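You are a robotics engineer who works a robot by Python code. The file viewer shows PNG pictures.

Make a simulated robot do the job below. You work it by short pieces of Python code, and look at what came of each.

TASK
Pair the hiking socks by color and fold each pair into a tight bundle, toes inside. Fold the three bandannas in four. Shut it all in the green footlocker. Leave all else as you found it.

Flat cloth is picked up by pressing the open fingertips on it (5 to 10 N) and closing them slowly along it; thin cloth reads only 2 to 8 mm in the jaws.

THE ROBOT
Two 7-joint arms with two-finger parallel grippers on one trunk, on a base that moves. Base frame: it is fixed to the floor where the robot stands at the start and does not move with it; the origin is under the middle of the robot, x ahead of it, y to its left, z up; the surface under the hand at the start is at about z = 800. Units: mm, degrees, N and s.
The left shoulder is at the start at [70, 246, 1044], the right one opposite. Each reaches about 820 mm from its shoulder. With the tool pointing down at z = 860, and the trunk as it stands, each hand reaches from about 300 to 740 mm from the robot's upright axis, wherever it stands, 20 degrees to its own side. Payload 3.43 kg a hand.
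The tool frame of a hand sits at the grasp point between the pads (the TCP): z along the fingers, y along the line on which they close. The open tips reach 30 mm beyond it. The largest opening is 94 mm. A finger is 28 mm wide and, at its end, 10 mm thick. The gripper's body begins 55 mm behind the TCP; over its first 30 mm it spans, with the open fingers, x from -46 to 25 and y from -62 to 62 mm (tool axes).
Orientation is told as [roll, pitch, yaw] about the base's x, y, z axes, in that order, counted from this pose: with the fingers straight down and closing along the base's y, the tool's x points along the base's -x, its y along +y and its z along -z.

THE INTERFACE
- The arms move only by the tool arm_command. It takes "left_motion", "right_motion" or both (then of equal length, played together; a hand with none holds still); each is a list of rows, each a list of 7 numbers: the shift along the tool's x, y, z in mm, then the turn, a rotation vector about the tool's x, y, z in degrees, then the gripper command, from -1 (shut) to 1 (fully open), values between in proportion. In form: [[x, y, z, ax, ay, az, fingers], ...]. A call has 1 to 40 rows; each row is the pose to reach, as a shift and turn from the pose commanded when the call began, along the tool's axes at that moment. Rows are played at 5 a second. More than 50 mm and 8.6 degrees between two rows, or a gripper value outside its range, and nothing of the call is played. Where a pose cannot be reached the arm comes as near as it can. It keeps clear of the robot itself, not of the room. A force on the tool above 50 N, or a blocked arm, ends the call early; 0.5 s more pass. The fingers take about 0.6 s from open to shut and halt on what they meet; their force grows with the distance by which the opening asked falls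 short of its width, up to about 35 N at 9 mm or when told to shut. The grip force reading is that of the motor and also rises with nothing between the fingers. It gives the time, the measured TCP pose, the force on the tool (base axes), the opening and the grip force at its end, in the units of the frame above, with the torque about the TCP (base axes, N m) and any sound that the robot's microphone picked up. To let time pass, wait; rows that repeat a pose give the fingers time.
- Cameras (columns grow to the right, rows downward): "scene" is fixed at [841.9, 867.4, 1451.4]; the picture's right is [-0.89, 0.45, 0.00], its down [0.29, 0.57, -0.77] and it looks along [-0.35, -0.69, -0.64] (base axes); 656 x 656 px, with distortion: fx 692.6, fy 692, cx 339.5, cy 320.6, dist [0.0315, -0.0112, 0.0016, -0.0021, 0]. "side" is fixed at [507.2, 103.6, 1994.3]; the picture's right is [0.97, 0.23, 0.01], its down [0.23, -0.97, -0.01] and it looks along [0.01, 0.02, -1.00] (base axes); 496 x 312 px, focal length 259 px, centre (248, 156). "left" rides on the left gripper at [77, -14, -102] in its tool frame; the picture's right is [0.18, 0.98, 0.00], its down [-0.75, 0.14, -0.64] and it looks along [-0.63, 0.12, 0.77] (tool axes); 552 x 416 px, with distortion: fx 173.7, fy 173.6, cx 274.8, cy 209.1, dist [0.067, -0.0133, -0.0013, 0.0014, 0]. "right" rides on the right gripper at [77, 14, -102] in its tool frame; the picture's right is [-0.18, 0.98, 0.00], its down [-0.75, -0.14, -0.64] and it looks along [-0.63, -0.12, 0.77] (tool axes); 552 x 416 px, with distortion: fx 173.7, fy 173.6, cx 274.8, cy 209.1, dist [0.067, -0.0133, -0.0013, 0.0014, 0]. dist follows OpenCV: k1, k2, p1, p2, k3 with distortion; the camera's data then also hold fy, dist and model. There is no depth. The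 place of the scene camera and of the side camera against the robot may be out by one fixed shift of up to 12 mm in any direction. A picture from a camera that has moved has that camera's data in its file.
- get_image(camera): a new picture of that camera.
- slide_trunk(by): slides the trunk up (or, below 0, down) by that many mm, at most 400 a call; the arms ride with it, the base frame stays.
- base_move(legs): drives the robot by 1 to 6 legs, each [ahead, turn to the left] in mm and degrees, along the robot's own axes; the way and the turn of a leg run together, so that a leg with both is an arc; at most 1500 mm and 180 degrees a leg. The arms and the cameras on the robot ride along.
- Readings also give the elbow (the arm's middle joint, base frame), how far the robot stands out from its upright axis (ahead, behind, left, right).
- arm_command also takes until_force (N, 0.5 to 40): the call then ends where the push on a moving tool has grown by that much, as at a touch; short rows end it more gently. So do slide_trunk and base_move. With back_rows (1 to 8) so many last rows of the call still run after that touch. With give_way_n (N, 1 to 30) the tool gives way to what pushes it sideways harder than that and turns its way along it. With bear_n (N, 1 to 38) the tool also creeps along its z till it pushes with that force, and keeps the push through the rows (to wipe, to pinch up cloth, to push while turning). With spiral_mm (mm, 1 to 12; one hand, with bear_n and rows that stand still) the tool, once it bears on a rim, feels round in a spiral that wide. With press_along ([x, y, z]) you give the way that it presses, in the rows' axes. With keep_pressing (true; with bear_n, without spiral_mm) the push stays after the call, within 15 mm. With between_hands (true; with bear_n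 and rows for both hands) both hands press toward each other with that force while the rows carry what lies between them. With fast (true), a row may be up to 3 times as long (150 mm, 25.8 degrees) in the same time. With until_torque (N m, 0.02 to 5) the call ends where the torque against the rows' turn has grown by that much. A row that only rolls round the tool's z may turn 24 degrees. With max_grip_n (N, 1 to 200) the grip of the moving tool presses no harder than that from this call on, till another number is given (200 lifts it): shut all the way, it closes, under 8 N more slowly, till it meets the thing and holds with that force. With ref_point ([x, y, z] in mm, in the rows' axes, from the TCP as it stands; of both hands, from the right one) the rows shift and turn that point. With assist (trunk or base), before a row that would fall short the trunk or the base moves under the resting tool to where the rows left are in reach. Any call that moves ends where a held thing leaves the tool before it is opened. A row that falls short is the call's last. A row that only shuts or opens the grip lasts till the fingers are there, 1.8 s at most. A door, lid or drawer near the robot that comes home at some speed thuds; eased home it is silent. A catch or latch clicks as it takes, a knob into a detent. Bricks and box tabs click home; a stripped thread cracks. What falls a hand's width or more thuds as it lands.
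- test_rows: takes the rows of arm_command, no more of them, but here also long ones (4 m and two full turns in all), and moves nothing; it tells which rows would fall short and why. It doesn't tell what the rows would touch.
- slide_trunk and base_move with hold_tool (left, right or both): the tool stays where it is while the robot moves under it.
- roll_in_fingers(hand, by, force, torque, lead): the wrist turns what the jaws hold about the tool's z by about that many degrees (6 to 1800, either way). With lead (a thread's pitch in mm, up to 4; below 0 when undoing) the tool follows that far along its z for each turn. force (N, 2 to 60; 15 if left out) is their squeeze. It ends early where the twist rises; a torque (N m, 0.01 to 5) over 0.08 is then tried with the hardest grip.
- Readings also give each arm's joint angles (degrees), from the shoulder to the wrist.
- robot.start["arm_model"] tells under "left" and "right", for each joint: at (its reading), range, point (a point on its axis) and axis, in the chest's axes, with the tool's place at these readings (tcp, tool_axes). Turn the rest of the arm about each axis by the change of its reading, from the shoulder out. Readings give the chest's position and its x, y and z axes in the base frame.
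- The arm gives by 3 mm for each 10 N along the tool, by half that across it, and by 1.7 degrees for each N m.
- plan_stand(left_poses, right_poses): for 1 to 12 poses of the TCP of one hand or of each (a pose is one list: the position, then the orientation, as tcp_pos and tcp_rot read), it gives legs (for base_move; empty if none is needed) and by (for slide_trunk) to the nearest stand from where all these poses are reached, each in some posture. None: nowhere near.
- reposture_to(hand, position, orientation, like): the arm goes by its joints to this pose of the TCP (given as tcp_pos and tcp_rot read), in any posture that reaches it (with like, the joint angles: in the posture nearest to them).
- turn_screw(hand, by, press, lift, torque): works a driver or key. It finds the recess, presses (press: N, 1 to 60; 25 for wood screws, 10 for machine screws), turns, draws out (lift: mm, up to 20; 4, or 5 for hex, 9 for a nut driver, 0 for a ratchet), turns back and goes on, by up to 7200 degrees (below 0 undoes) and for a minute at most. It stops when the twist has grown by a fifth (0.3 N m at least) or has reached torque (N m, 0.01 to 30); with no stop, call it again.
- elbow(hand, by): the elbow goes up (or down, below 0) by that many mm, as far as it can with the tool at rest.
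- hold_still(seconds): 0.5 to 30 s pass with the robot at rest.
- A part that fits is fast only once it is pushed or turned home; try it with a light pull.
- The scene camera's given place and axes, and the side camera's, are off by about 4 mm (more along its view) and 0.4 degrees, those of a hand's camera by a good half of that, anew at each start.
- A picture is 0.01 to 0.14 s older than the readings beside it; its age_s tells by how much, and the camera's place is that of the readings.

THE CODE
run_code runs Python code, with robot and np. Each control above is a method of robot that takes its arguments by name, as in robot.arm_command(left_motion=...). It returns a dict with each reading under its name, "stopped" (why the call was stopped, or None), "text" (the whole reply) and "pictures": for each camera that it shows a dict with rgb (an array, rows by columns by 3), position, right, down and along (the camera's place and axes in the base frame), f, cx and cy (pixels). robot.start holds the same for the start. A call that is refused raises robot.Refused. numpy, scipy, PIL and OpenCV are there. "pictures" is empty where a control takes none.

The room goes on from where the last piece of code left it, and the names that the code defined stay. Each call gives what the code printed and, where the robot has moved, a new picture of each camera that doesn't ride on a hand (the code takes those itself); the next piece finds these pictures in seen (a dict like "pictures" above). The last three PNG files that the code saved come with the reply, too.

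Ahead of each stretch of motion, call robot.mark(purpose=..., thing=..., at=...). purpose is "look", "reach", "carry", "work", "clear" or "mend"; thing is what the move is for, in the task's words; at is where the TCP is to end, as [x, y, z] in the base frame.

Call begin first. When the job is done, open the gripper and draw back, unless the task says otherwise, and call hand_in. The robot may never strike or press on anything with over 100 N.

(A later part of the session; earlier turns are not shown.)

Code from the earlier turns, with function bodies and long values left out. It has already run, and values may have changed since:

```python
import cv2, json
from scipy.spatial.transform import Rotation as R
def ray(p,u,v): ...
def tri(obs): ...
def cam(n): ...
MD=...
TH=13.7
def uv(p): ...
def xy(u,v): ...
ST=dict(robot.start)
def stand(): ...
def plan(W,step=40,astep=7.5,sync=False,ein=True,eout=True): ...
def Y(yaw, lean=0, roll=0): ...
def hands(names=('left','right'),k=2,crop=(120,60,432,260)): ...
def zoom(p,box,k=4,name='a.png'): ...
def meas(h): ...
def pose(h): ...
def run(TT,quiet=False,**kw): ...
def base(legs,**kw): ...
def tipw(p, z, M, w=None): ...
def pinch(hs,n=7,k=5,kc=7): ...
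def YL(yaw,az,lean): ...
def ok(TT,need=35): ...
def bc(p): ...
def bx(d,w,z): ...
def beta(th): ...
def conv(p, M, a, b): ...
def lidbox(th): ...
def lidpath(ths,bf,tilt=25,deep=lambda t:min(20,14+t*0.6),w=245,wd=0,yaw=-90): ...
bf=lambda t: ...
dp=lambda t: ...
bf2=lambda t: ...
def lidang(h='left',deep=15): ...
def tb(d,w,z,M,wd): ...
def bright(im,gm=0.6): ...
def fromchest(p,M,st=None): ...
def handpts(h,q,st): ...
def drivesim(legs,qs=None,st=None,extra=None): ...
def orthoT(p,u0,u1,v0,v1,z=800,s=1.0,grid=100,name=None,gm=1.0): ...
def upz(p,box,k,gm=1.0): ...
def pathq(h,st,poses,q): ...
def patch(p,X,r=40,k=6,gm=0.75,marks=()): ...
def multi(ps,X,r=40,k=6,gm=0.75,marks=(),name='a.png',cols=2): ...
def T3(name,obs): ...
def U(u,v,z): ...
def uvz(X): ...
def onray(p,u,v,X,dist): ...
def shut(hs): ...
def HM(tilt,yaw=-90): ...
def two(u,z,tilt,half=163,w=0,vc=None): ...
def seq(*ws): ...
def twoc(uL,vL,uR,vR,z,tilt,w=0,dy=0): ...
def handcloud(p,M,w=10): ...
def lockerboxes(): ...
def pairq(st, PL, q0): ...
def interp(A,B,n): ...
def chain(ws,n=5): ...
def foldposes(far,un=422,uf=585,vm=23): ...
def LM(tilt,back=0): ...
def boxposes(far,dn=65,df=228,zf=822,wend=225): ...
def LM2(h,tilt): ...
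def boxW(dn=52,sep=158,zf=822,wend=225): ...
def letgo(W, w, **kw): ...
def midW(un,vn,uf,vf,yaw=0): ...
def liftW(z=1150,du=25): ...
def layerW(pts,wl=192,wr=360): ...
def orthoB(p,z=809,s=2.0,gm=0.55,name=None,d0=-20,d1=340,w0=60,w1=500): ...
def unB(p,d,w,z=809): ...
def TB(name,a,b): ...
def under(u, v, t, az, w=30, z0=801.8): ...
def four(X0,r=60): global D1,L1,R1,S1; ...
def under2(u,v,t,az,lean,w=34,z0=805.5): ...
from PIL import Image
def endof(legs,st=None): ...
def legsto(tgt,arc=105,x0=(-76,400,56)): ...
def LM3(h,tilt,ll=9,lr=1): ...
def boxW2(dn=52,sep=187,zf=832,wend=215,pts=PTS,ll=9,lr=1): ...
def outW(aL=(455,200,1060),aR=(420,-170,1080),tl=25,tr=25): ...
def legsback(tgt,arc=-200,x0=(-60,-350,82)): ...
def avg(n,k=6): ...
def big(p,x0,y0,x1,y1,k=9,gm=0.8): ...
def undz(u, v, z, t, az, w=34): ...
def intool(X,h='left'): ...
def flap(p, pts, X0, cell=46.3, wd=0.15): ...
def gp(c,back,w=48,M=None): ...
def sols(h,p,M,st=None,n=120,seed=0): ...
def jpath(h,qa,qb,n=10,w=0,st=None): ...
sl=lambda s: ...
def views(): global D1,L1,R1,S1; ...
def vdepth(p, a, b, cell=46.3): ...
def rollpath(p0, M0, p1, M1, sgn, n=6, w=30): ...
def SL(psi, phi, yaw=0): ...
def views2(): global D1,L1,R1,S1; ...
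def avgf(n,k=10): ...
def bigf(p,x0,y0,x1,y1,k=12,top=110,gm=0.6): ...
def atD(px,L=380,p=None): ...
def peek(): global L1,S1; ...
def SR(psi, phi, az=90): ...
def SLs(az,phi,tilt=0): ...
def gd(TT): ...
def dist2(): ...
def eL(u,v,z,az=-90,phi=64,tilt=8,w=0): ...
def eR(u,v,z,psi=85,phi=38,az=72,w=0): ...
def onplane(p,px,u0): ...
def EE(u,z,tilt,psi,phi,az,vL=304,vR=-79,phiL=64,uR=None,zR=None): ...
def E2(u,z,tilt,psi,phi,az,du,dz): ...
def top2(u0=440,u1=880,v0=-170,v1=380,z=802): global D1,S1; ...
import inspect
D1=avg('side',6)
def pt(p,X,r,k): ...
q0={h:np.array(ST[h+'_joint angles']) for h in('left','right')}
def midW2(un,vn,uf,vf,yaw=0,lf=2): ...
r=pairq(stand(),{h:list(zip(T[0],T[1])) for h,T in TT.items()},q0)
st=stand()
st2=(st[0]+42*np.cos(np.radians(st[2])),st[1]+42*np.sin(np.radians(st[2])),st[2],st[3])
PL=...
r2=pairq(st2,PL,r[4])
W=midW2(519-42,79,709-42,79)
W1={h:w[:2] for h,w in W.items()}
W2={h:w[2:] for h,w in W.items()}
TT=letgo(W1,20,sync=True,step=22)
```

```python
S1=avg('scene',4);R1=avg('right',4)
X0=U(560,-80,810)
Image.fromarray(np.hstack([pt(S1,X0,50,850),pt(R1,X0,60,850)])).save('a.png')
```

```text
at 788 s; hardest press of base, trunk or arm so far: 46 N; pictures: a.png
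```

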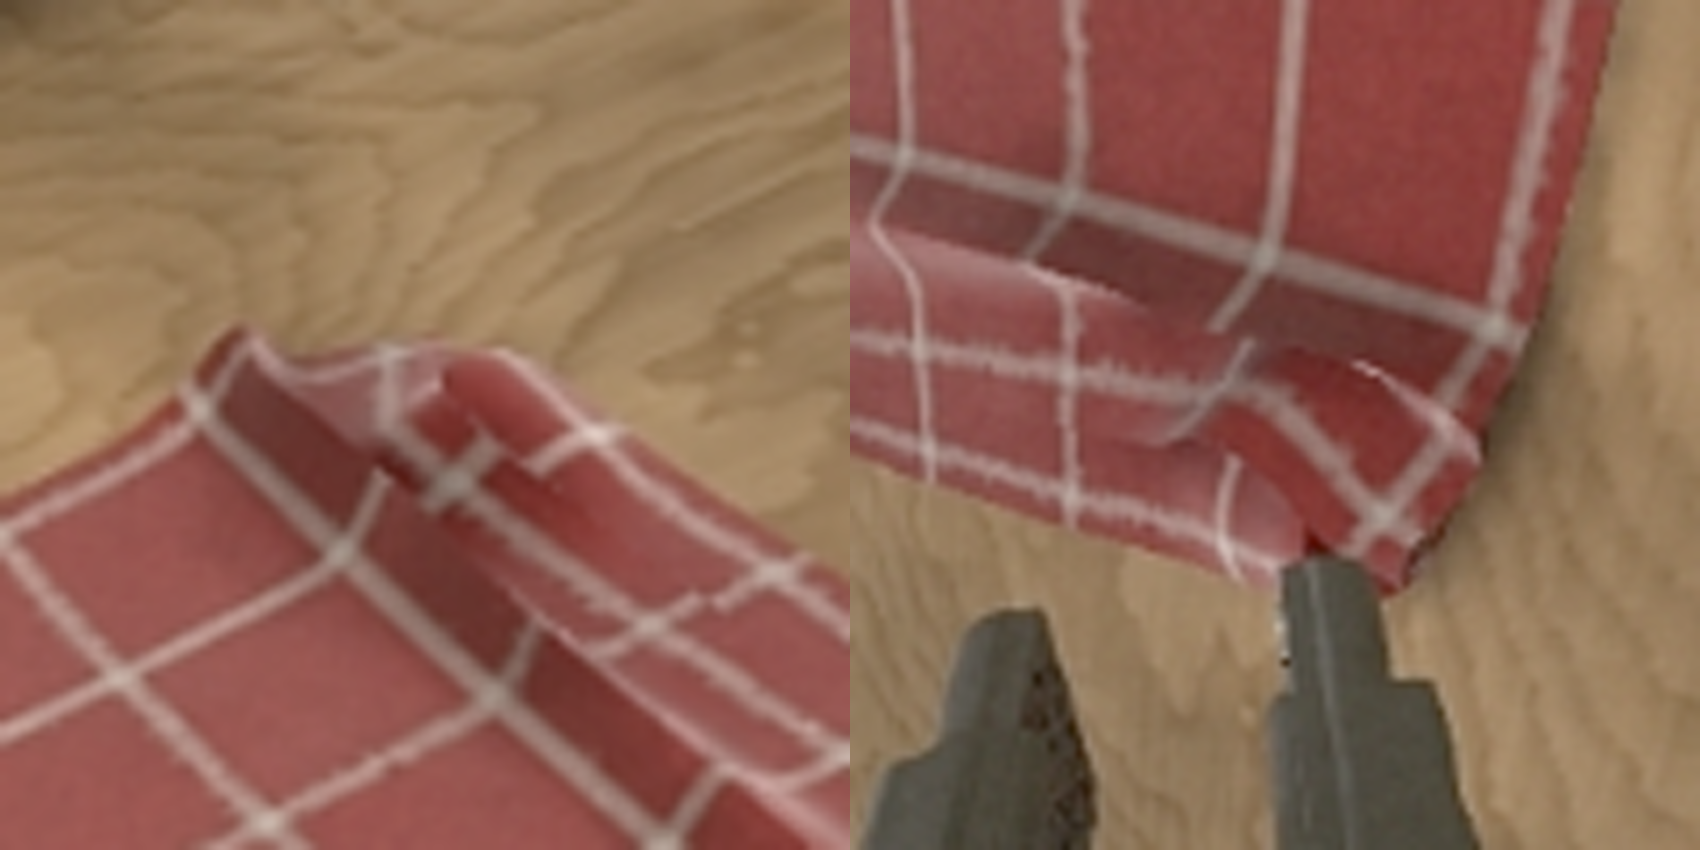

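```python
TT=plan(W2,sync=True,step=36)
q0={h:np.array(ST[h+'_joint angles']) for h in('left','right')}
print(pairq(stand(),{h:list(zip(T[0],T[1])) for h,T in TT.items()},q0)[:4])
if ok(TT,need=30):
    robot.mark(purpose='reach',thing='red bandanna, middle line',at=[float(x) for x in U(521,71,885)])
    r=run(TT,quiet=True)
    if not r['stopped']:
        base([[42,0]])
    top2(460,800,-200,380);hands()
    print([(h,uvz(meas(h)[0]+30*meas(h)[1][:,2]).round(1)) for h in('left','right')])
    R1=avg('right',3);L1=avg('left',3)
    Image.fromarray(np.hstack([orthoT(R1,490,590,20,140,z=802,s=7,grid=10,gm=0.7),orthoT(L1,670,770,20,140,z=806,s=7,grid=10,gm=0.7)])).save('a.png')
```

```text
(0.5, 12, 38, (57, 'right', 'lwall'))
left n 25 maxerr 0.5 qend [ 100.  -11.   33.   53.  -22.  -63. -121.] qmin [ 100.  -11.   -2.   53.  -49.  -63. -121.] qmax [137.  25.  33. 127. -22.  36. -89.] clear table 146 elbow end [ 355.  355. 1246.]
right n 25 maxerr 0.5 qend [  93.   19.   63.  107.   61.   76. -112.] qmin [  75.   19.   63.  106.   60.   55. -112.] qmax [ 93.  74.  81. 126. 102.  76. -14.] clear locker 79 elbow end [ 474. -119. 1223.]
TEST every row is in reach
t 795.5 stopped: None base [97.0, 110.3, 14.0] chest [100.6, 113.7, 1219.6]
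  left [668.7, 252.9, 883.2] [0.1, 1.6, -166.2] F [-0.5, 1.0, -0.6] w 42.5 gf 0.1 q [100.6, -11.4, 32.4, 53.0, -21.5, -63.0, -121.4] el [395.0, 366.0, 1246.0]
  right [490.0, 193.6, 883.6] [0.3, -2.0, 13.4] F [0.8, 0.1, -0.6] w 44.6 gf 0.0 q [92.9, 19.5, 63.3, 107.2, 61.0, 75.9, -111.4] el [515.0, -110.0, 1221.0]
  > hardest press of base, trunk or arm so far: 46 N
  > stops so far: 1
[('left', array([710.,  87., 853.])), ('right', array([523.,  72., 854.]))]
at 796 s; hardest press of base, trunk or arm so far: 46 N; pictures: scene, side, o.png, h.png, a.png
```

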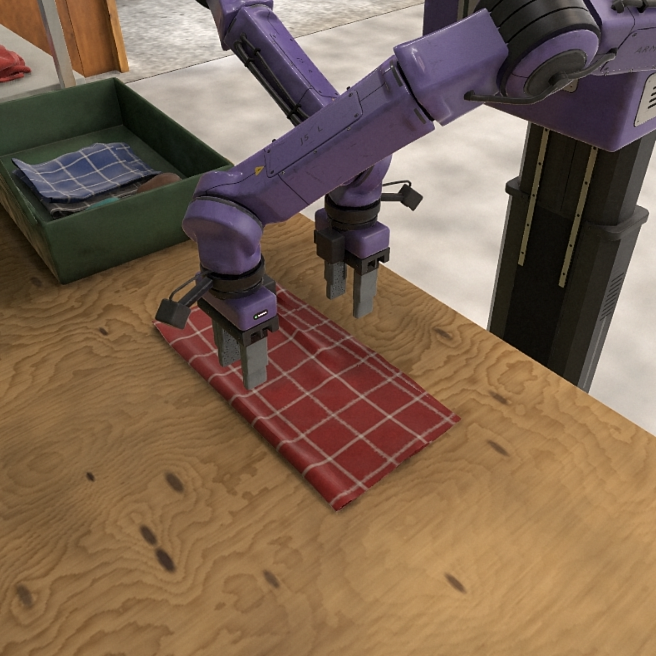

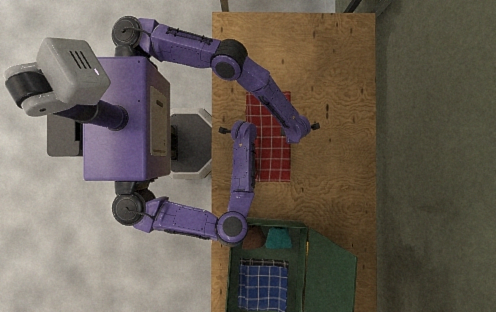

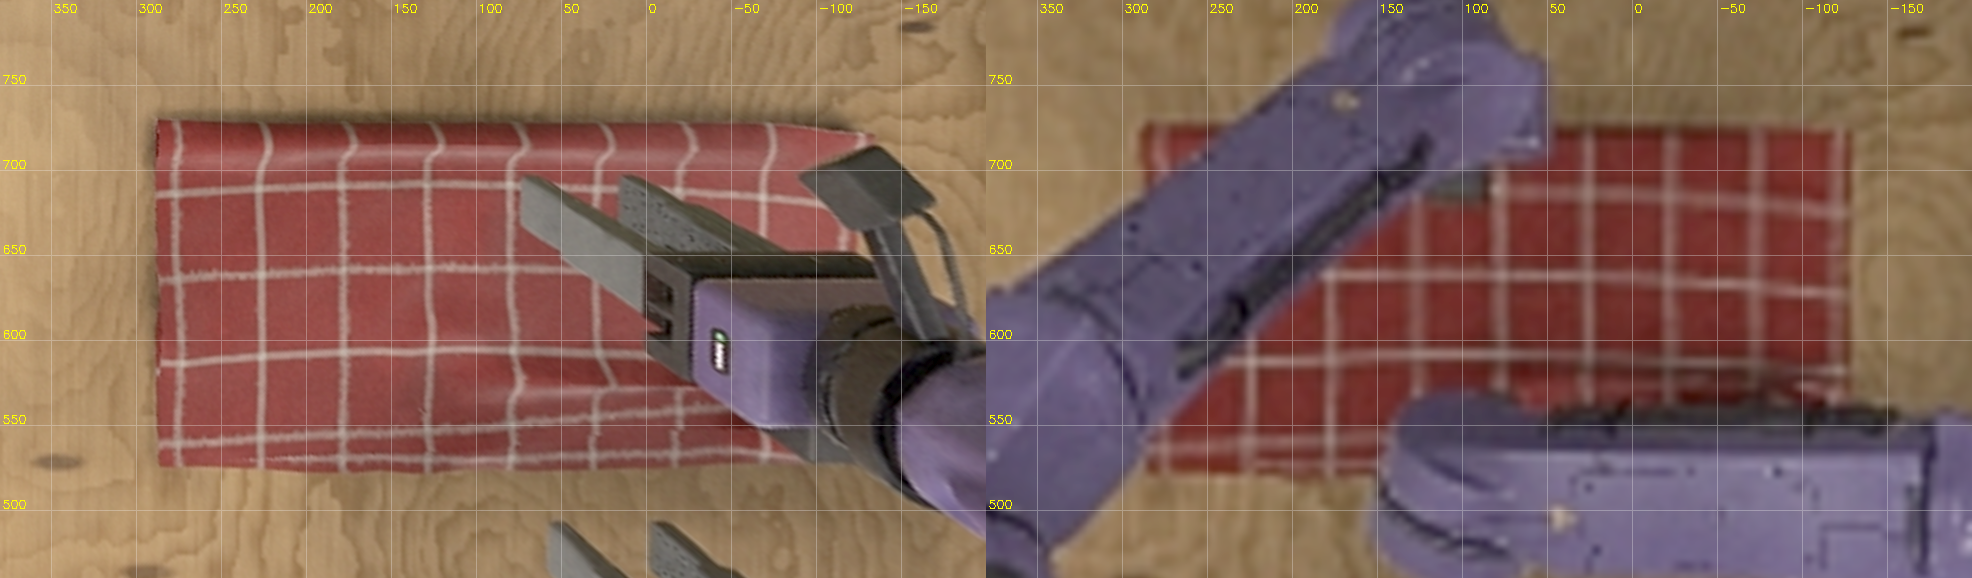

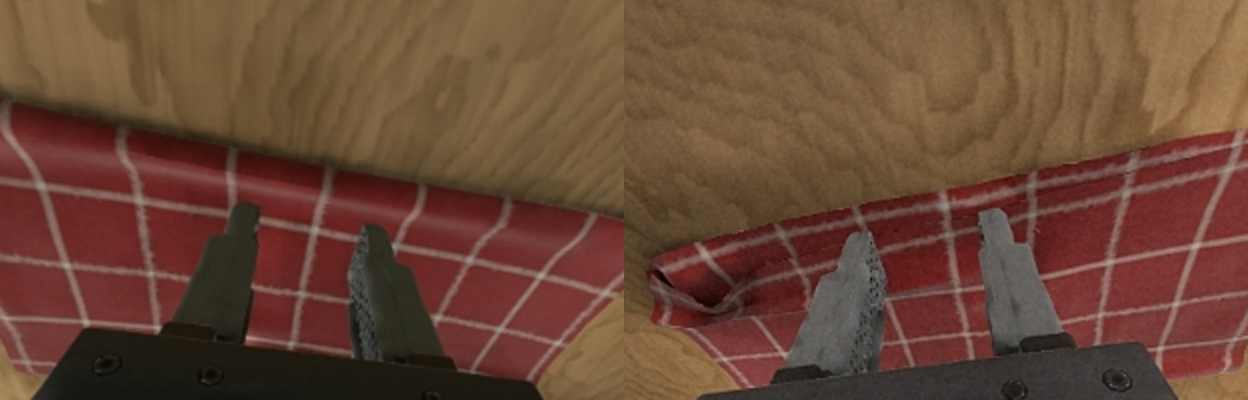

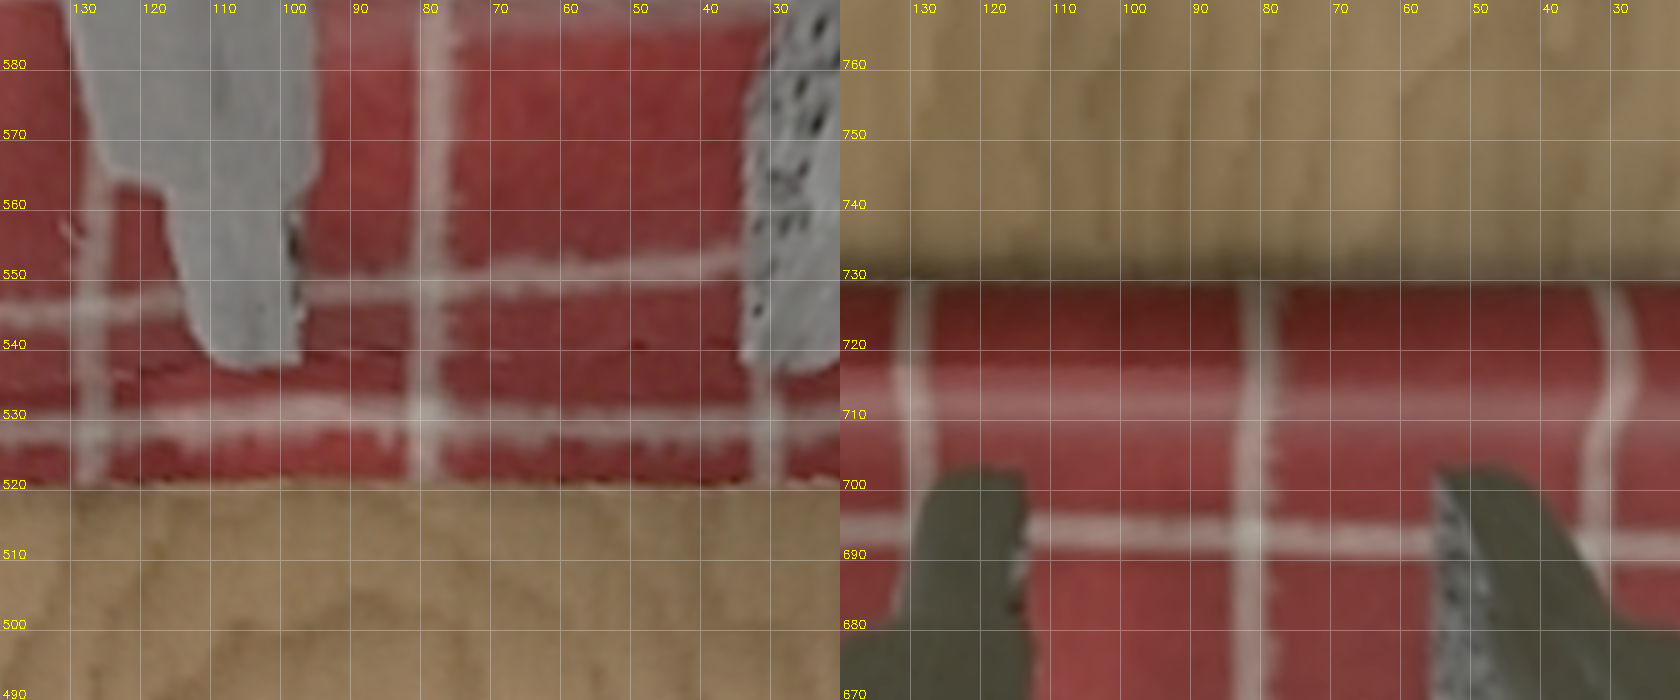

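```python
W={'left':[tipw(xy(711,80.5),809,Y(TH-180,2),44)],'right':[tipw(xy(522.5,79.5),807,Y(TH,-2),44)]}
TT=plan(W,sync=True,step=16)
if ok(TT,need=30):
    robot.mark(purpose='reach',thing='red bandanna, middle line',at=[float(x) for x in TT['right'][0][-1]])
    r=run(TT,quiet=True)
    print([(h,uvz(meas(h)[0]+30*meas(h)[1][:,2]).round(1),ST[h+'_wrist_force']) for h in('left','right')])
    if not r['stopped']:
        robot.mark(purpose='work',thing='red bandanna, pinch at the middle line',at=[float(x) for x in TT['right'][0][-1]])
        pinch(['left','right'],7,k=5,kc=5)
    top2(460,800,-200,380);hands()
```

```text
left n 5 maxerr 0.4 qend [  92.  -14.   31.   45.  -23.  -62. -123.] qmin [  92.  -14.   31.   45.  -23.  -63. -123.] qmax [  99.  -12.   32.   52.  -22.  -62. -122.] clear table 114 elbow end [ 399.  353. 1204.]
right n 5 maxerr 0.3 qend [  87.   16.   61.  101.   58.   72. -110.] qmin [  87.   16.   61.  101.   58.   72. -111.] qmax [  92.   19.   63.  106.   61.   75. -110.] clear table 112 elbow end [ 517.  -92. 1191.]
TEST every row is in reach
[('left', array([709.,  79., 811.]), [-0.4, 0.6, -0.2]), ('right', array([520.,  79., 809.]), [0.2, -0.3, 0.4])]
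bear [(832.3, 8.6), (830.9, 9.9)]
t 806.4 stopped: None base [96.8, 110.3, 14.0] chest [94.9, 112.5, 1219.7]
  left [668.6, 244.4, 832.4] [0.0, 2.4, -166.3] F [-0.5, 0.7, 6.4] w 2.5 gf 35.2 q [89.9, -15.1, 30.2, 41.4, -22.7, -62.4, -123.4] el [394.0, 348.0, 1194.0]
  right [484.7, 200.6, 830.9] [0.1, -2.3, 13.6] F [-0.3, -0.7, 7.2] w 2.2 gf 18.1 q [86.7, 15.2, 60.3, 100.3, 58.1, 71.2, -109.6] el [512.0, -90.0, 1189.0]
  > left joints allow a turn about the tool's z of: [50.0, -300.0]
  > right joints allow a turn about the tool's z of: [360.0, -70.0]
  > hardest press of base, trunk or arm so far: 46 N
  > stops so far: 1
at 806 s; hardest press of base, trunk or arm so far: 46 N; pictures: scene, side, o.png, h.png
```

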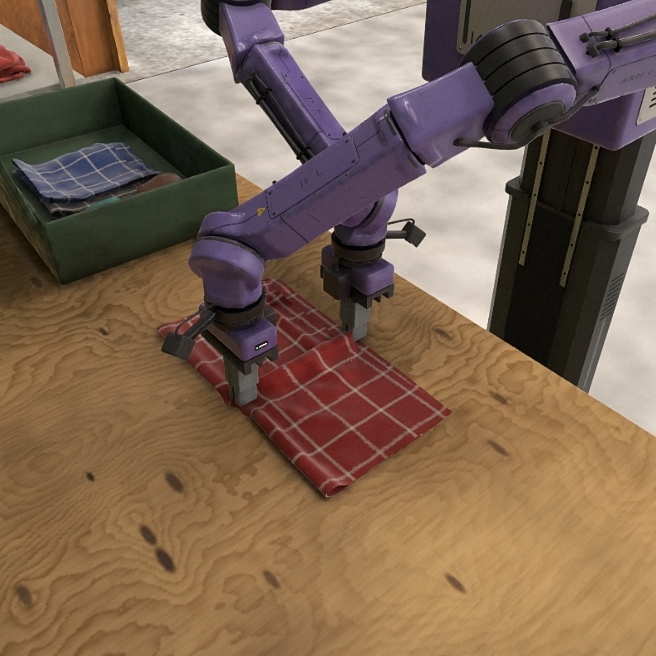

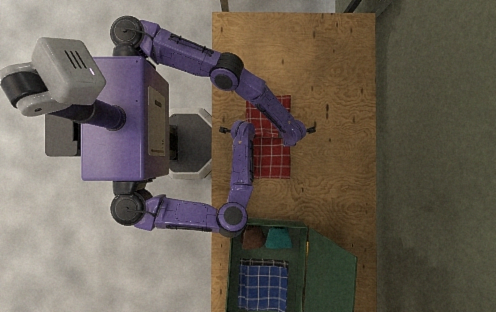

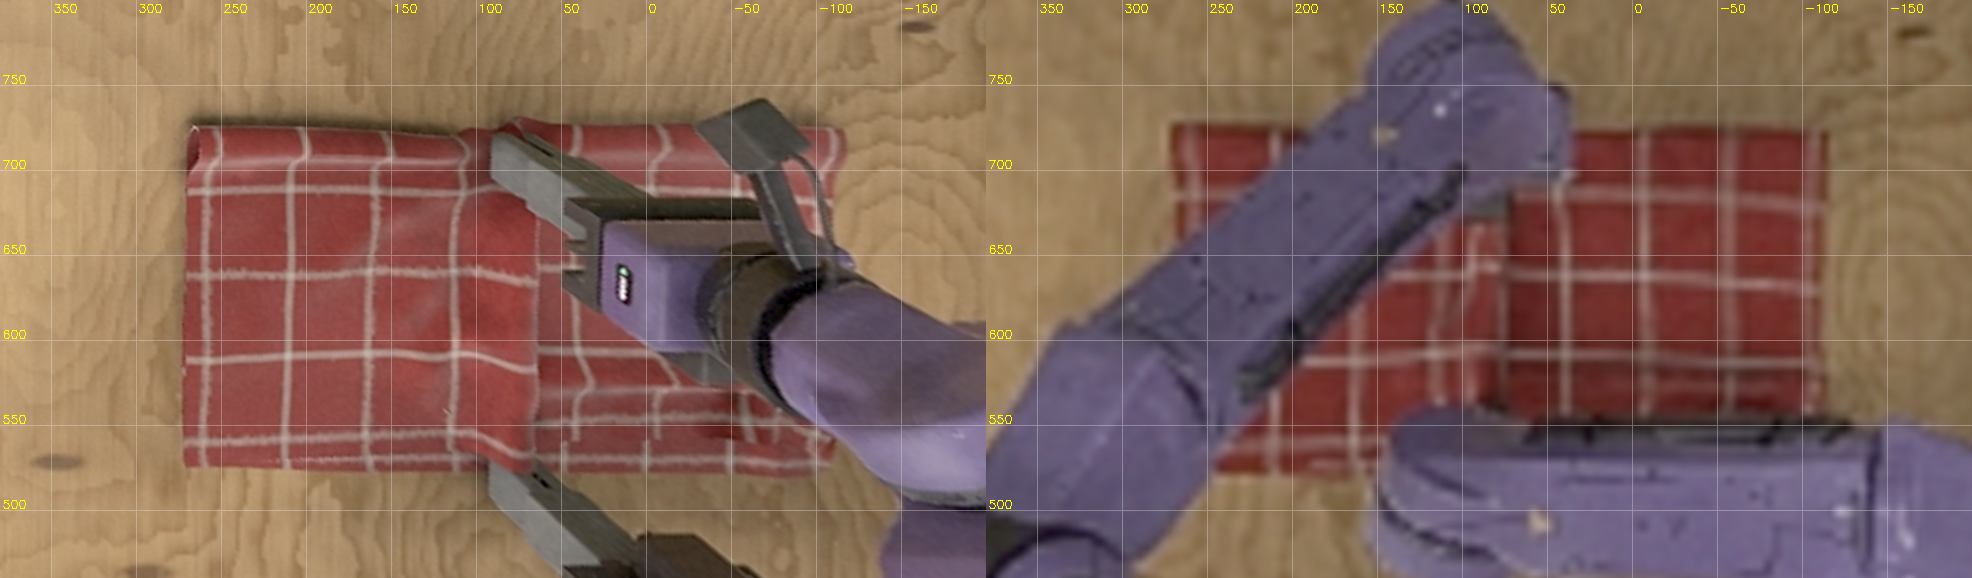

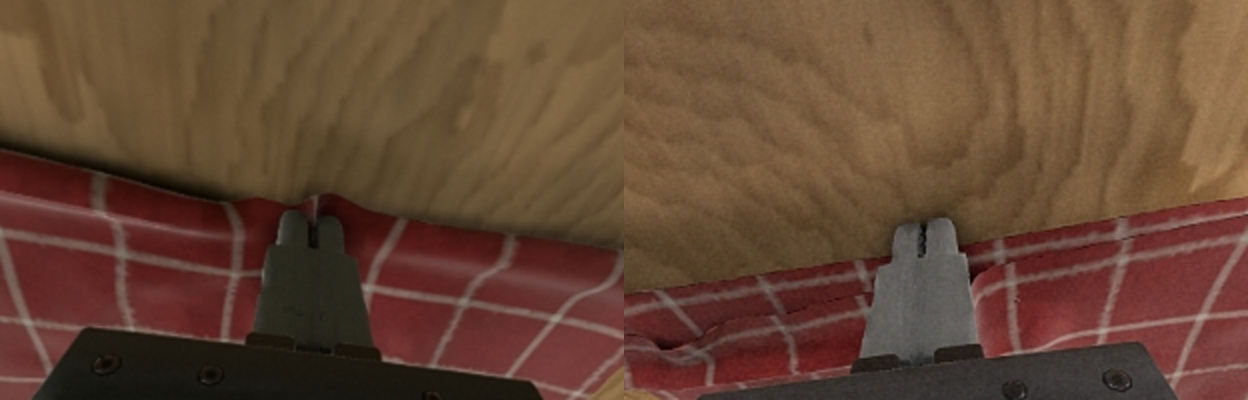

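```python
W=liftW(1150,25)
TT=plan(W,sync=True,step=26)
q0={h:np.array(ST[h+'_joint angles']) for h in('left','right')}
print(pairq(stand(),{h:list(zip(T[0],T[1])) for h,T in TT.items()},q0)[:4])
if ok(TT,need=30):
    robot.mark(purpose='work',thing='red bandanna, second fold',at=[float(x) for x in TT['right'][0][-1]])
    r=run(TT)
    S1=cam('scene');zoom(S1,(150,0,520,420),2.4,'z.png');hands(crop=(60,30,490,330))
```

```text
(0.5, 8, 27, (221, 'right', 'lwall'))
left n 16 maxerr 0.3 qend [ 130.   -5.   43.   56.   -8.  -85. -117.] qmin [  92.  -15.   30.   44.  -23.  -85. -123.] qmax [ 130.   -5.   43.   63.   -8.  -61. -117.] clear table 116 elbow end [ 341.  383. 1387.]
right n 16 maxerr 0.5 qend [ 124.   28.   82.  113.   77.   96. -124.] qmin [  88.   16.   61.  102.   58.   72. -124.] qmax [ 124.   28.   82.  117.   77.   96. -109.] clear table 115 elbow end [ 469. -161. 1366.]
TEST every row is in reach
t 810.1 stopped: None base [96.8, 110.3, 14.0] chest [96.4, 112.7, 1219.1]
  left [688.7, 252.5, 1178.1] [4.6, 9.9, -165.7] F [-1.8, 0.2, -0.4] w 2.2 gf 35.3 q [130.0, -4.6, 43.1, 56.6, -7.6, -84.4, -116.9] el [342.0, 383.0, 1387.0]
  right [504.2, 203.1, 1177.8] [4.8, -15.2, 13.0] F [2.4, 0.3, -0.8] w 2.2 gf 17.9 q [124.1, 27.5, 81.8, 112.8, 77.3, 95.6, -124.7] el [469.0, -159.0, 1367.0]
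  > left joints allow a turn about the tool's z of: [70.0, -120.0]
  > right joints allow a turn about the tool's z of: [340.0, -40.0]
  > hardest press of base, trunk or arm so far: 46 N
  > stops so far: 1
Traceback (most recent call last):
  File "code274", line 8, in <module>
    S1=cam('scene');zoom(S1,(150,0,520,420),2.4,'z.png');hands(crop=(60,30,490,330))
                    ~~~~^^^^^^^^^^^^^^^^^^^^^^^^^^^^^^^^
  File "code22", line 3, in zoom
    im=Image.fromarray(p['rgb'][box[1]:box[3],box[0]:box[2]]);im=im.resize((im.width*k,im.height*k),Image.LANCZOS)
                                                                 ~~~~~~~~~^^^^^^^^^^^^^^^^^^^^^^^^^^^^^^^^^^^^^^^^
TypeError: 'float' object cannot be interpreted as an integer
at 810 s; hardest press of base, trunk or arm so far: 46 N; pictures: scene, side
```

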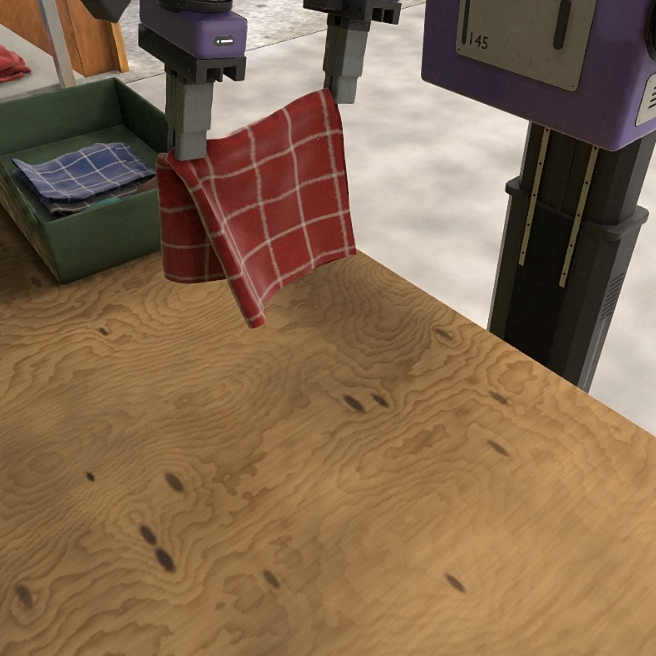

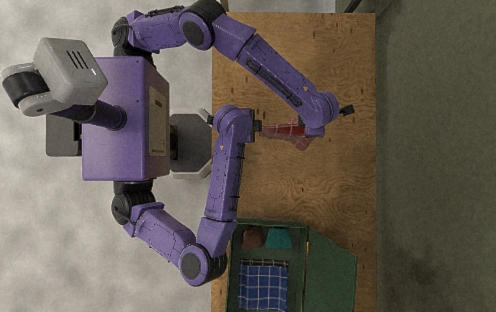

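```python
S1=cam('scene');zoom(S1,(0,40,400,360),3,'z.png');hands(crop=(60,30,490,330))
L=legsto(np.array([168,-412,-22]),arc=200,x0=(-80,300,60));print(L,stand())
e=drivesim(L)
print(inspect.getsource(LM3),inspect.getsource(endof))
print(np.linalg.norm((pose('left')[0]+30*pose('left')[1][:,2])-(pose('right')[0]+30*pose('right')[1][:,2])))
D1=avg('side',4);orthoB(D1,-30,350,-30,520,z=815,s=2,name='o.png') if True else 0
```

```text
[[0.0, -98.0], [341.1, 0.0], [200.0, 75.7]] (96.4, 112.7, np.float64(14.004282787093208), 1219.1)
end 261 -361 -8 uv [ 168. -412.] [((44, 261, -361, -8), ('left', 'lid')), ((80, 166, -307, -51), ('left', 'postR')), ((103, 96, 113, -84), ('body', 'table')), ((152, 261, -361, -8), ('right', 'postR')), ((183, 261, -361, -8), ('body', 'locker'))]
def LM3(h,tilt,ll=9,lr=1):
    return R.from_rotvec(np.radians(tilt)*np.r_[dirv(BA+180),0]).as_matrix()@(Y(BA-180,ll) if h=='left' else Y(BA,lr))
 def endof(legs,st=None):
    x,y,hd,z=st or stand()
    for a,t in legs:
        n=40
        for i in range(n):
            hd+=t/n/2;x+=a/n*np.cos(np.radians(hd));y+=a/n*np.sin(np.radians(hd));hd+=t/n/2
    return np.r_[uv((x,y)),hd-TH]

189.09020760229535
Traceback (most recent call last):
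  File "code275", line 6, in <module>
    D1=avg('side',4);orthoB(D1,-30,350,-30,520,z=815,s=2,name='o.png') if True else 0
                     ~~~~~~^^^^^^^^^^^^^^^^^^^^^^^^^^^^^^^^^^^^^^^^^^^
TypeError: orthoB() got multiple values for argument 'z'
at 811 s; hardest press of base, trunk or arm so far: 46 N; pictures: z.png, h.png
```

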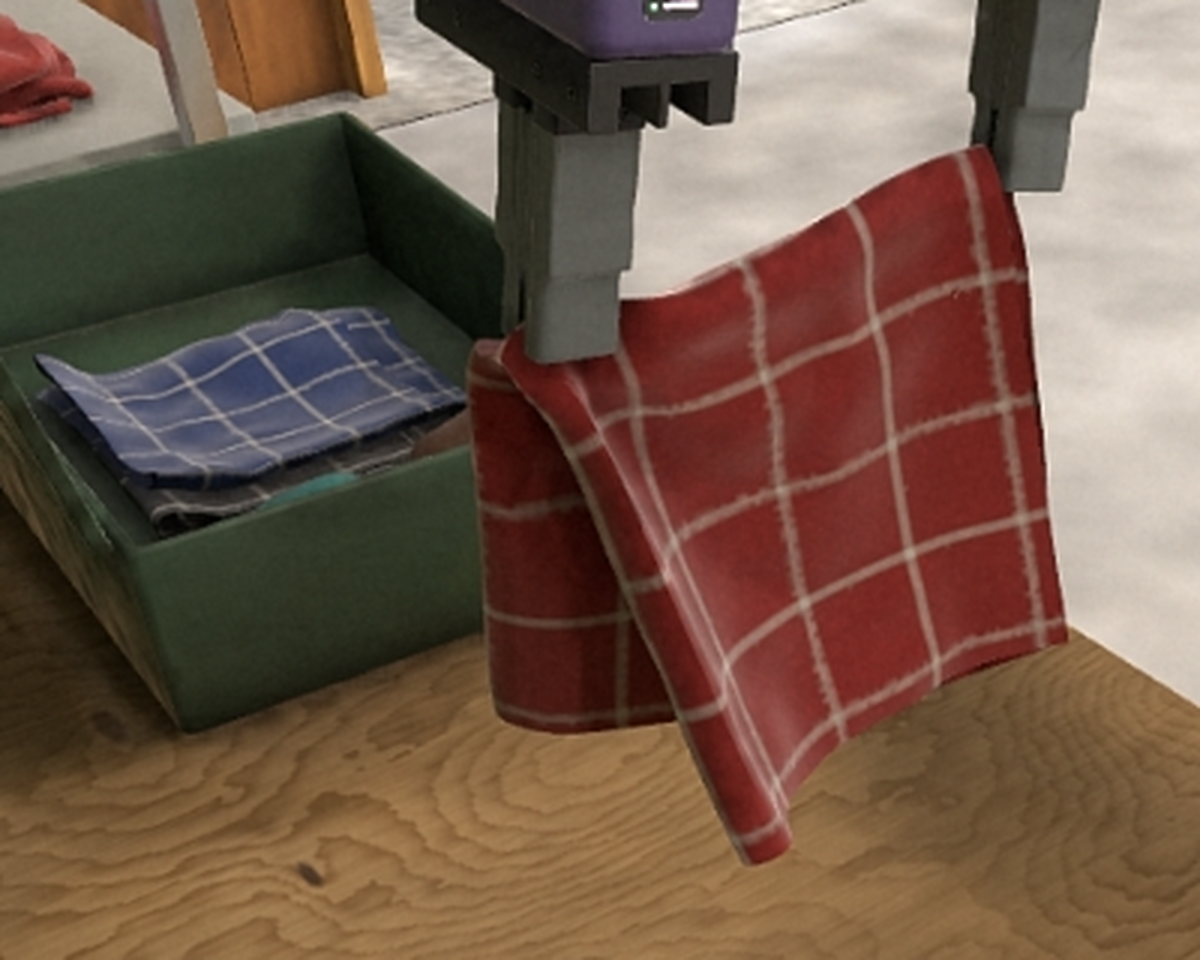

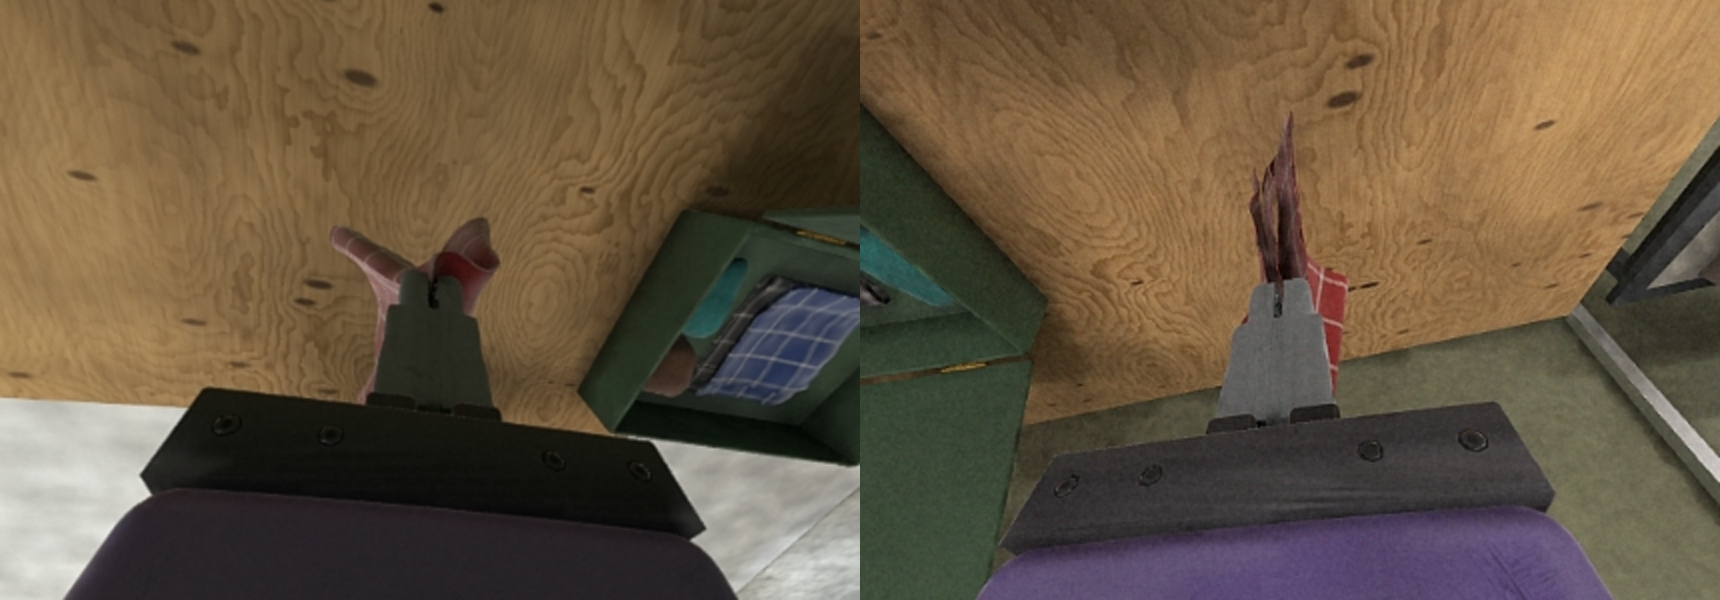

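```python
robot.mark(purpose='carry',thing='red bandanna',at=[float(x) for x in bx(45,440,1180)])
base(L)
print(np.r_[uv(stand()[:2]),stand()[2]-TH].round(1),[(h,bc(meas(h)[0]+30*meas(h)[1][:,2])) for h in('left','right')])
S1=cam('scene');zoom(S1,(0,0,330,300),3,'z.png');hands(crop=(60,30,490,330))
```

```text
t 820.7 stopped: None base [262.5, -351.7, -8.4] chest [261.8, -352.0, 1219.1]
  left [863.2, -449.1, 1177.7] [4.6, 10.1, 171.9] F [0.2, 0.9, 0.0] w 1.8 gf 34.9 q [130.0, -4.7, 43.0, 56.5, -7.7, -84.2, -116.9] el [592.0, -197.0, 1387.0]
  right [672.8, -423.9, 1177.6] [4.9, -15.3, -9.4] F [0.1, -0.1, -0.1] w 2.2 gf 18.0 q [124.1, 27.6, 81.8, 113.0, 77.2, 95.4, -124.5] el [502.0, -746.0, 1367.0]
  > hardest press of base, trunk or arm so far: 46 N
  > stops so far: 1
[ 171.  -404.   -22.1] [('left', array([ 295.8,  341.5, 1148.3])), ('right', array([ 116.9,  279.3, 1148.8]))]
at 821 s; hardest press of base, trunk or arm so far: 46 N; pictures: scene, side, z.png, h.png
```

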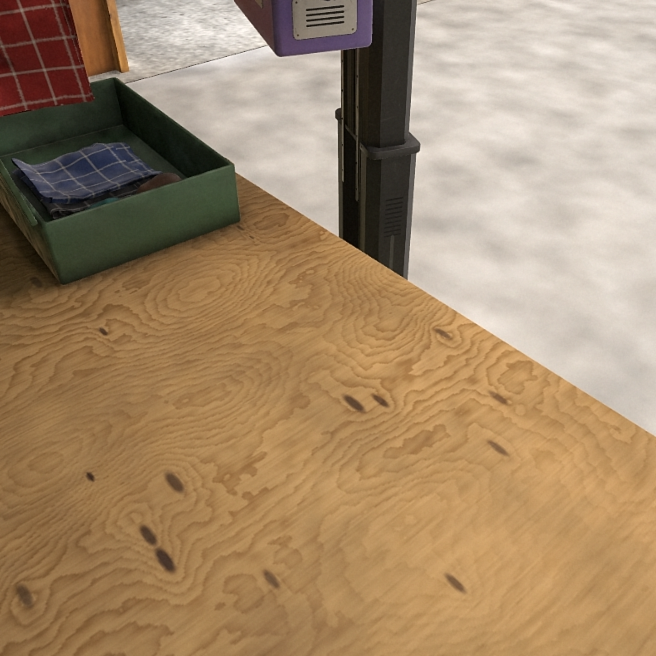

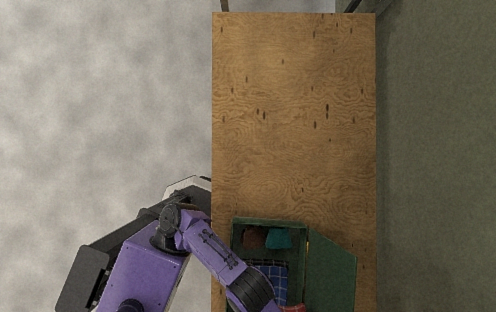

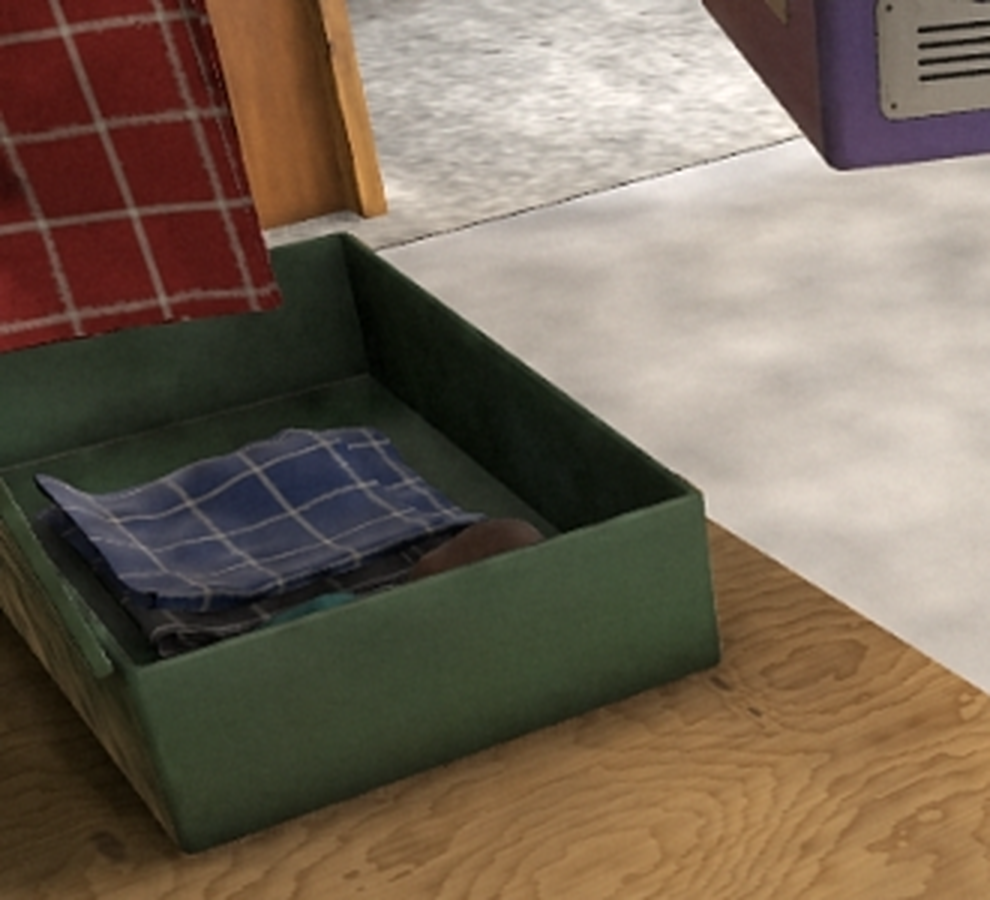

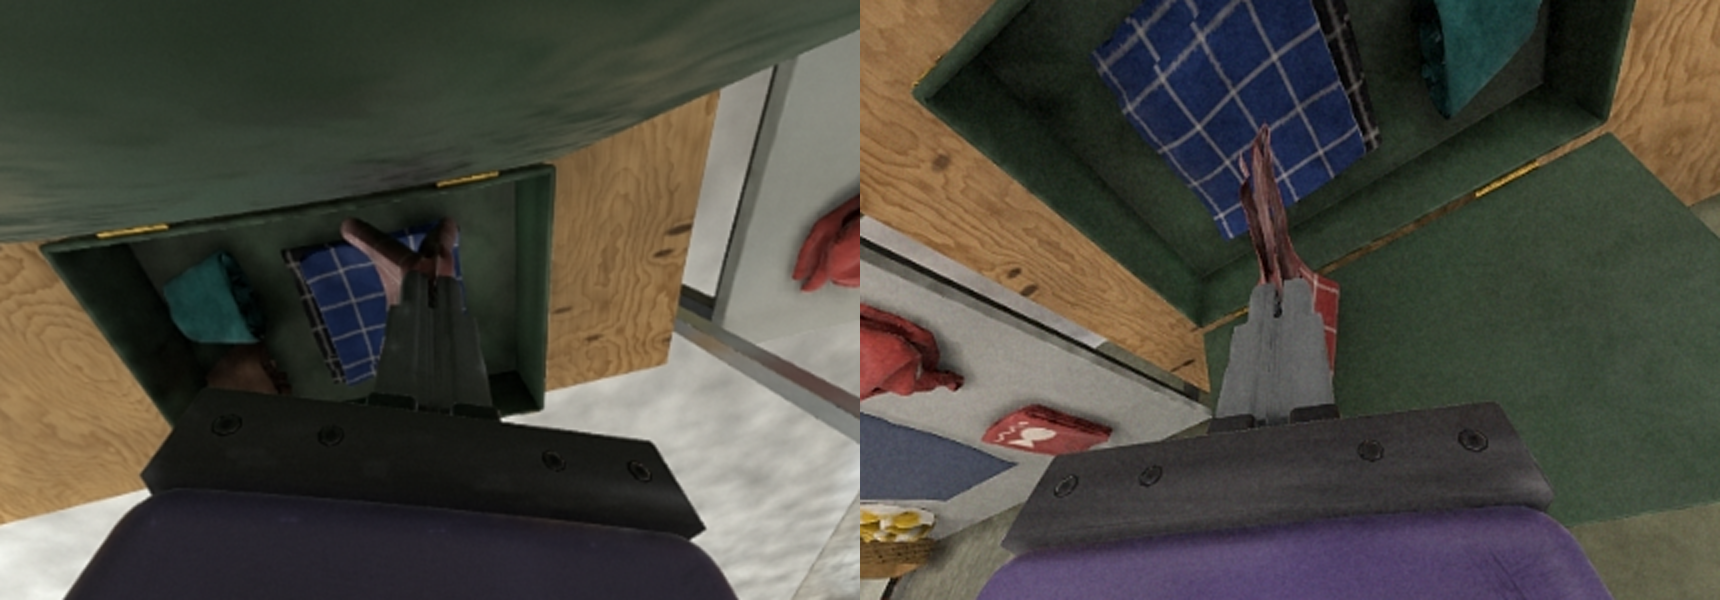

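```python
R1=avg('right',3);L1=avg('left',3);S1=avg('scene',2)
for a,b in [((12.7,158.3),(244,149)),((125.5,143.5),(177,58)),((51,202),(307,103))]:
    try:
        X=tri([(S1,*a),(R1,*b)]);print(X)
        print(bc(X[0] if isinstance(X,tuple) else X))
    except Exception as e: print(e)
Image.fromarray(np.hstack([orthoB(R1,z=828,w0=120),orthoB(S1,z=828,w0=120)])).save('o.png')
```

```text
(array([ 839.8, -519.2,  834.8]), [0.5, 0.5])
[256.1 402.4 834.8]
(array([ 631.4, -550.6,  808.5]), [6.9, 6.9])
[ 45.4 396.4 808.5]
(array([ 800.6, -334.8,  823.1]), [3.5, 3.5])
[250.2 214.  823.1]
at 823 s; hardest press of base, trunk or arm so far: 46 N; pictures: o.png
```

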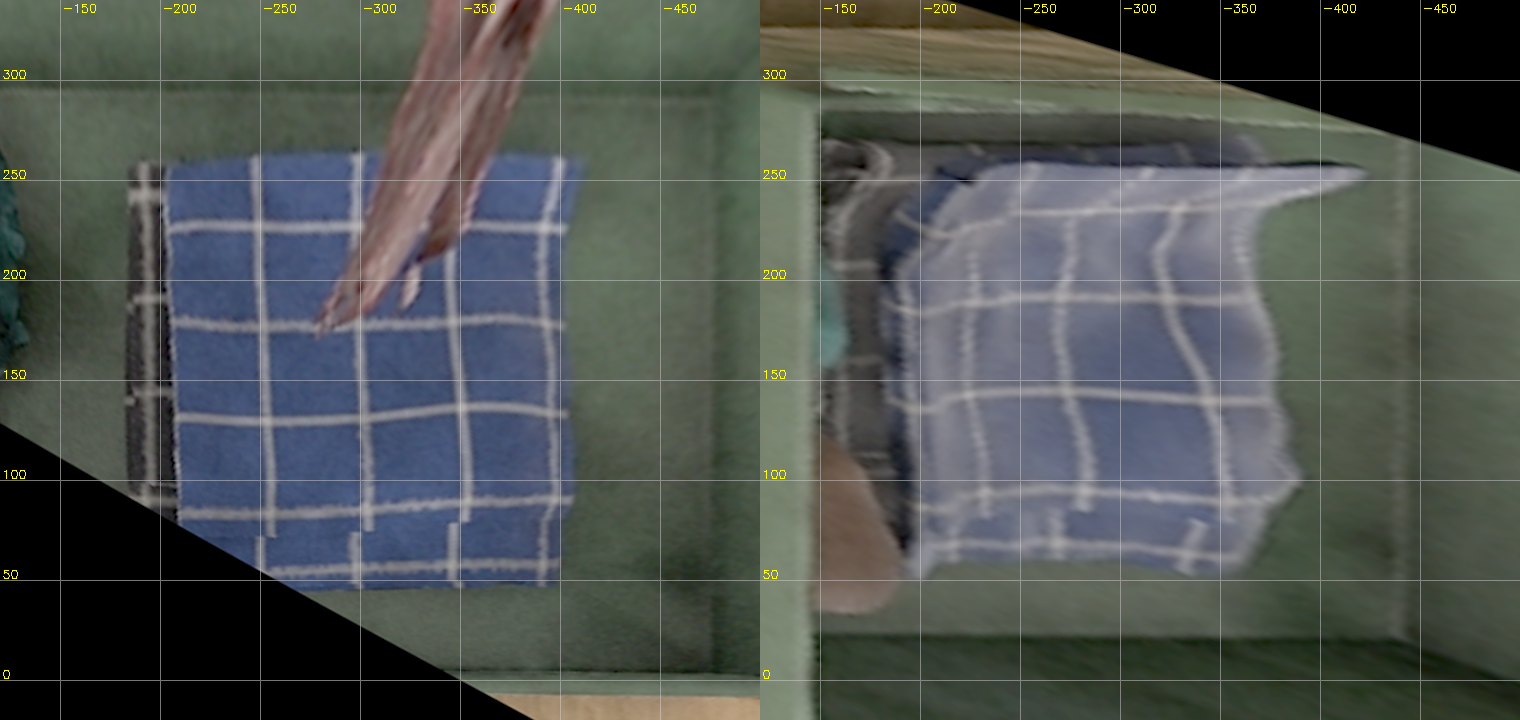

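```python
P3=((225,1110,7),(246,1030,10),(230,995,12),(189,974,14),(134,939,17),(68,888,20),(8,None,23))
W=boxW2(dn=45,sep=188,zf=843,wend=215,pts=P3,ll=10.5,lr=1)
TT=plan(W,step=24,sync=True)
q0={h:np.array(ST[h+'_joint angles']) for h in('left','right')}
r=pairq(stand(),{h:list(zip(T[0],T[1])) for h,T in TT.items()},q0);print(r[:4])
tl=TT['left'][0]+30*TT['left'][1][:,:,2];tr=TT['right'][0]+30*TT['right'][1][:,:,2];print(np.linalg.norm(tl-tr,axis=1).round(0))
print(ok(TT,need=5))
```

```text
(0.5, 3, 18, (13, 'left', 'lid'))
[188. 187. 186. 186. 186. 186. 187. 188. 188. 188. 188. 188. 188. 188. 188. 188. 188. 188. 188. 188. 188. 188. 188. 188. 188. 188.]
left n 26 maxerr 0.5 qend [122.  -4.  13. 104. -73.   7. -81.] qmin [ 111.  -20.   13.   43.  -73.  -85. -114.] qmax [131.   4.  53. 104.  -3.   7. -80.] clear locker 25 elbow end [ 621. -182. 1347.]
right n 26 maxerr 0.5 qend [  92.   -7.   60.   96.   57.  100. -125.] qmin [  92.   -7.   59.   96.   57.   96. -165.] qmax [ 132.   54.   81.  127.   78.  105. -125.] clear locker 27 elbow end [ 585. -585. 1214.]
TEST every row is in reach
True
at 823 s; hardest press of base, trunk or arm so far: 46 N; pictures: scene, side
```

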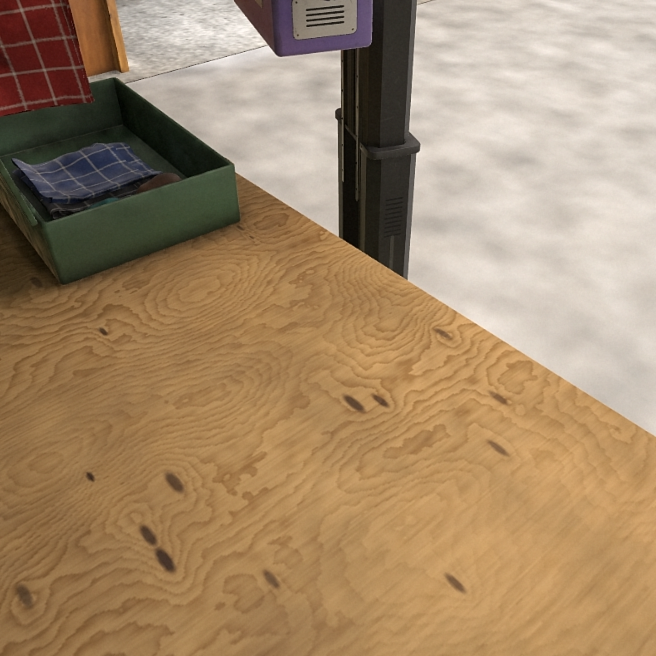

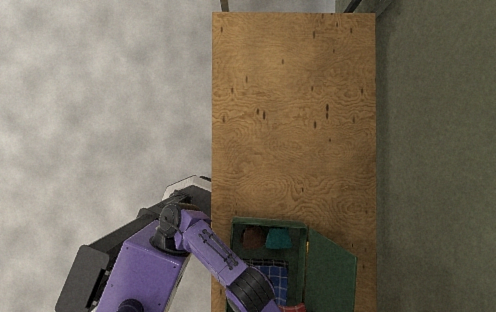

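```python
Image.fromarray(np.hstack([cv2.resize(bright(L1['rgb'][110:200,210:320],0.6),None,fx=8,fy=8,interpolation=cv2.INTER_CUBIC),cv2.resize(bright(R1['rgb'][85:175,220:330],0.6),None,fx=8,fy=8,interpolation=cv2.INTER_CUBIC)])).save('a.png')
def onS(p,u,v,h,r):
    c=meas(h)[0]+25*meas(h)[1][:,2];d=ray(p,u,v);d/=np.linalg.norm(d);o=p['position']-c;b=o@d
    t=-b+np.sqrt(b*b-o@o+r*r);return p['position']+t*d
for px in((232.5,141),(284,140),(288,150)): print(bc(onS(L1,*px,'left',205)))
for px in((262,93),(251,117)): print(bc(onS(R1,*px,'right',205)))
print([(h,bc(meas(h)[0]+30*meas(h)[1][:,2])) for h in('left','right')])
```

```text
[305.1 287.3 955.5]
[290.8 378.9 951.8]
[272.6 384.  954. ]
[127.5 275.9 949. ]
[145.7 309.6 953.1]
[('left', array([ 295.8,  341.5, 1148.3])), ('right', array([ 116.9,  279.3, 1148.8]))]
at 823 s; hardest press of base, trunk or arm so far: 46 N; pictures: a.png
```

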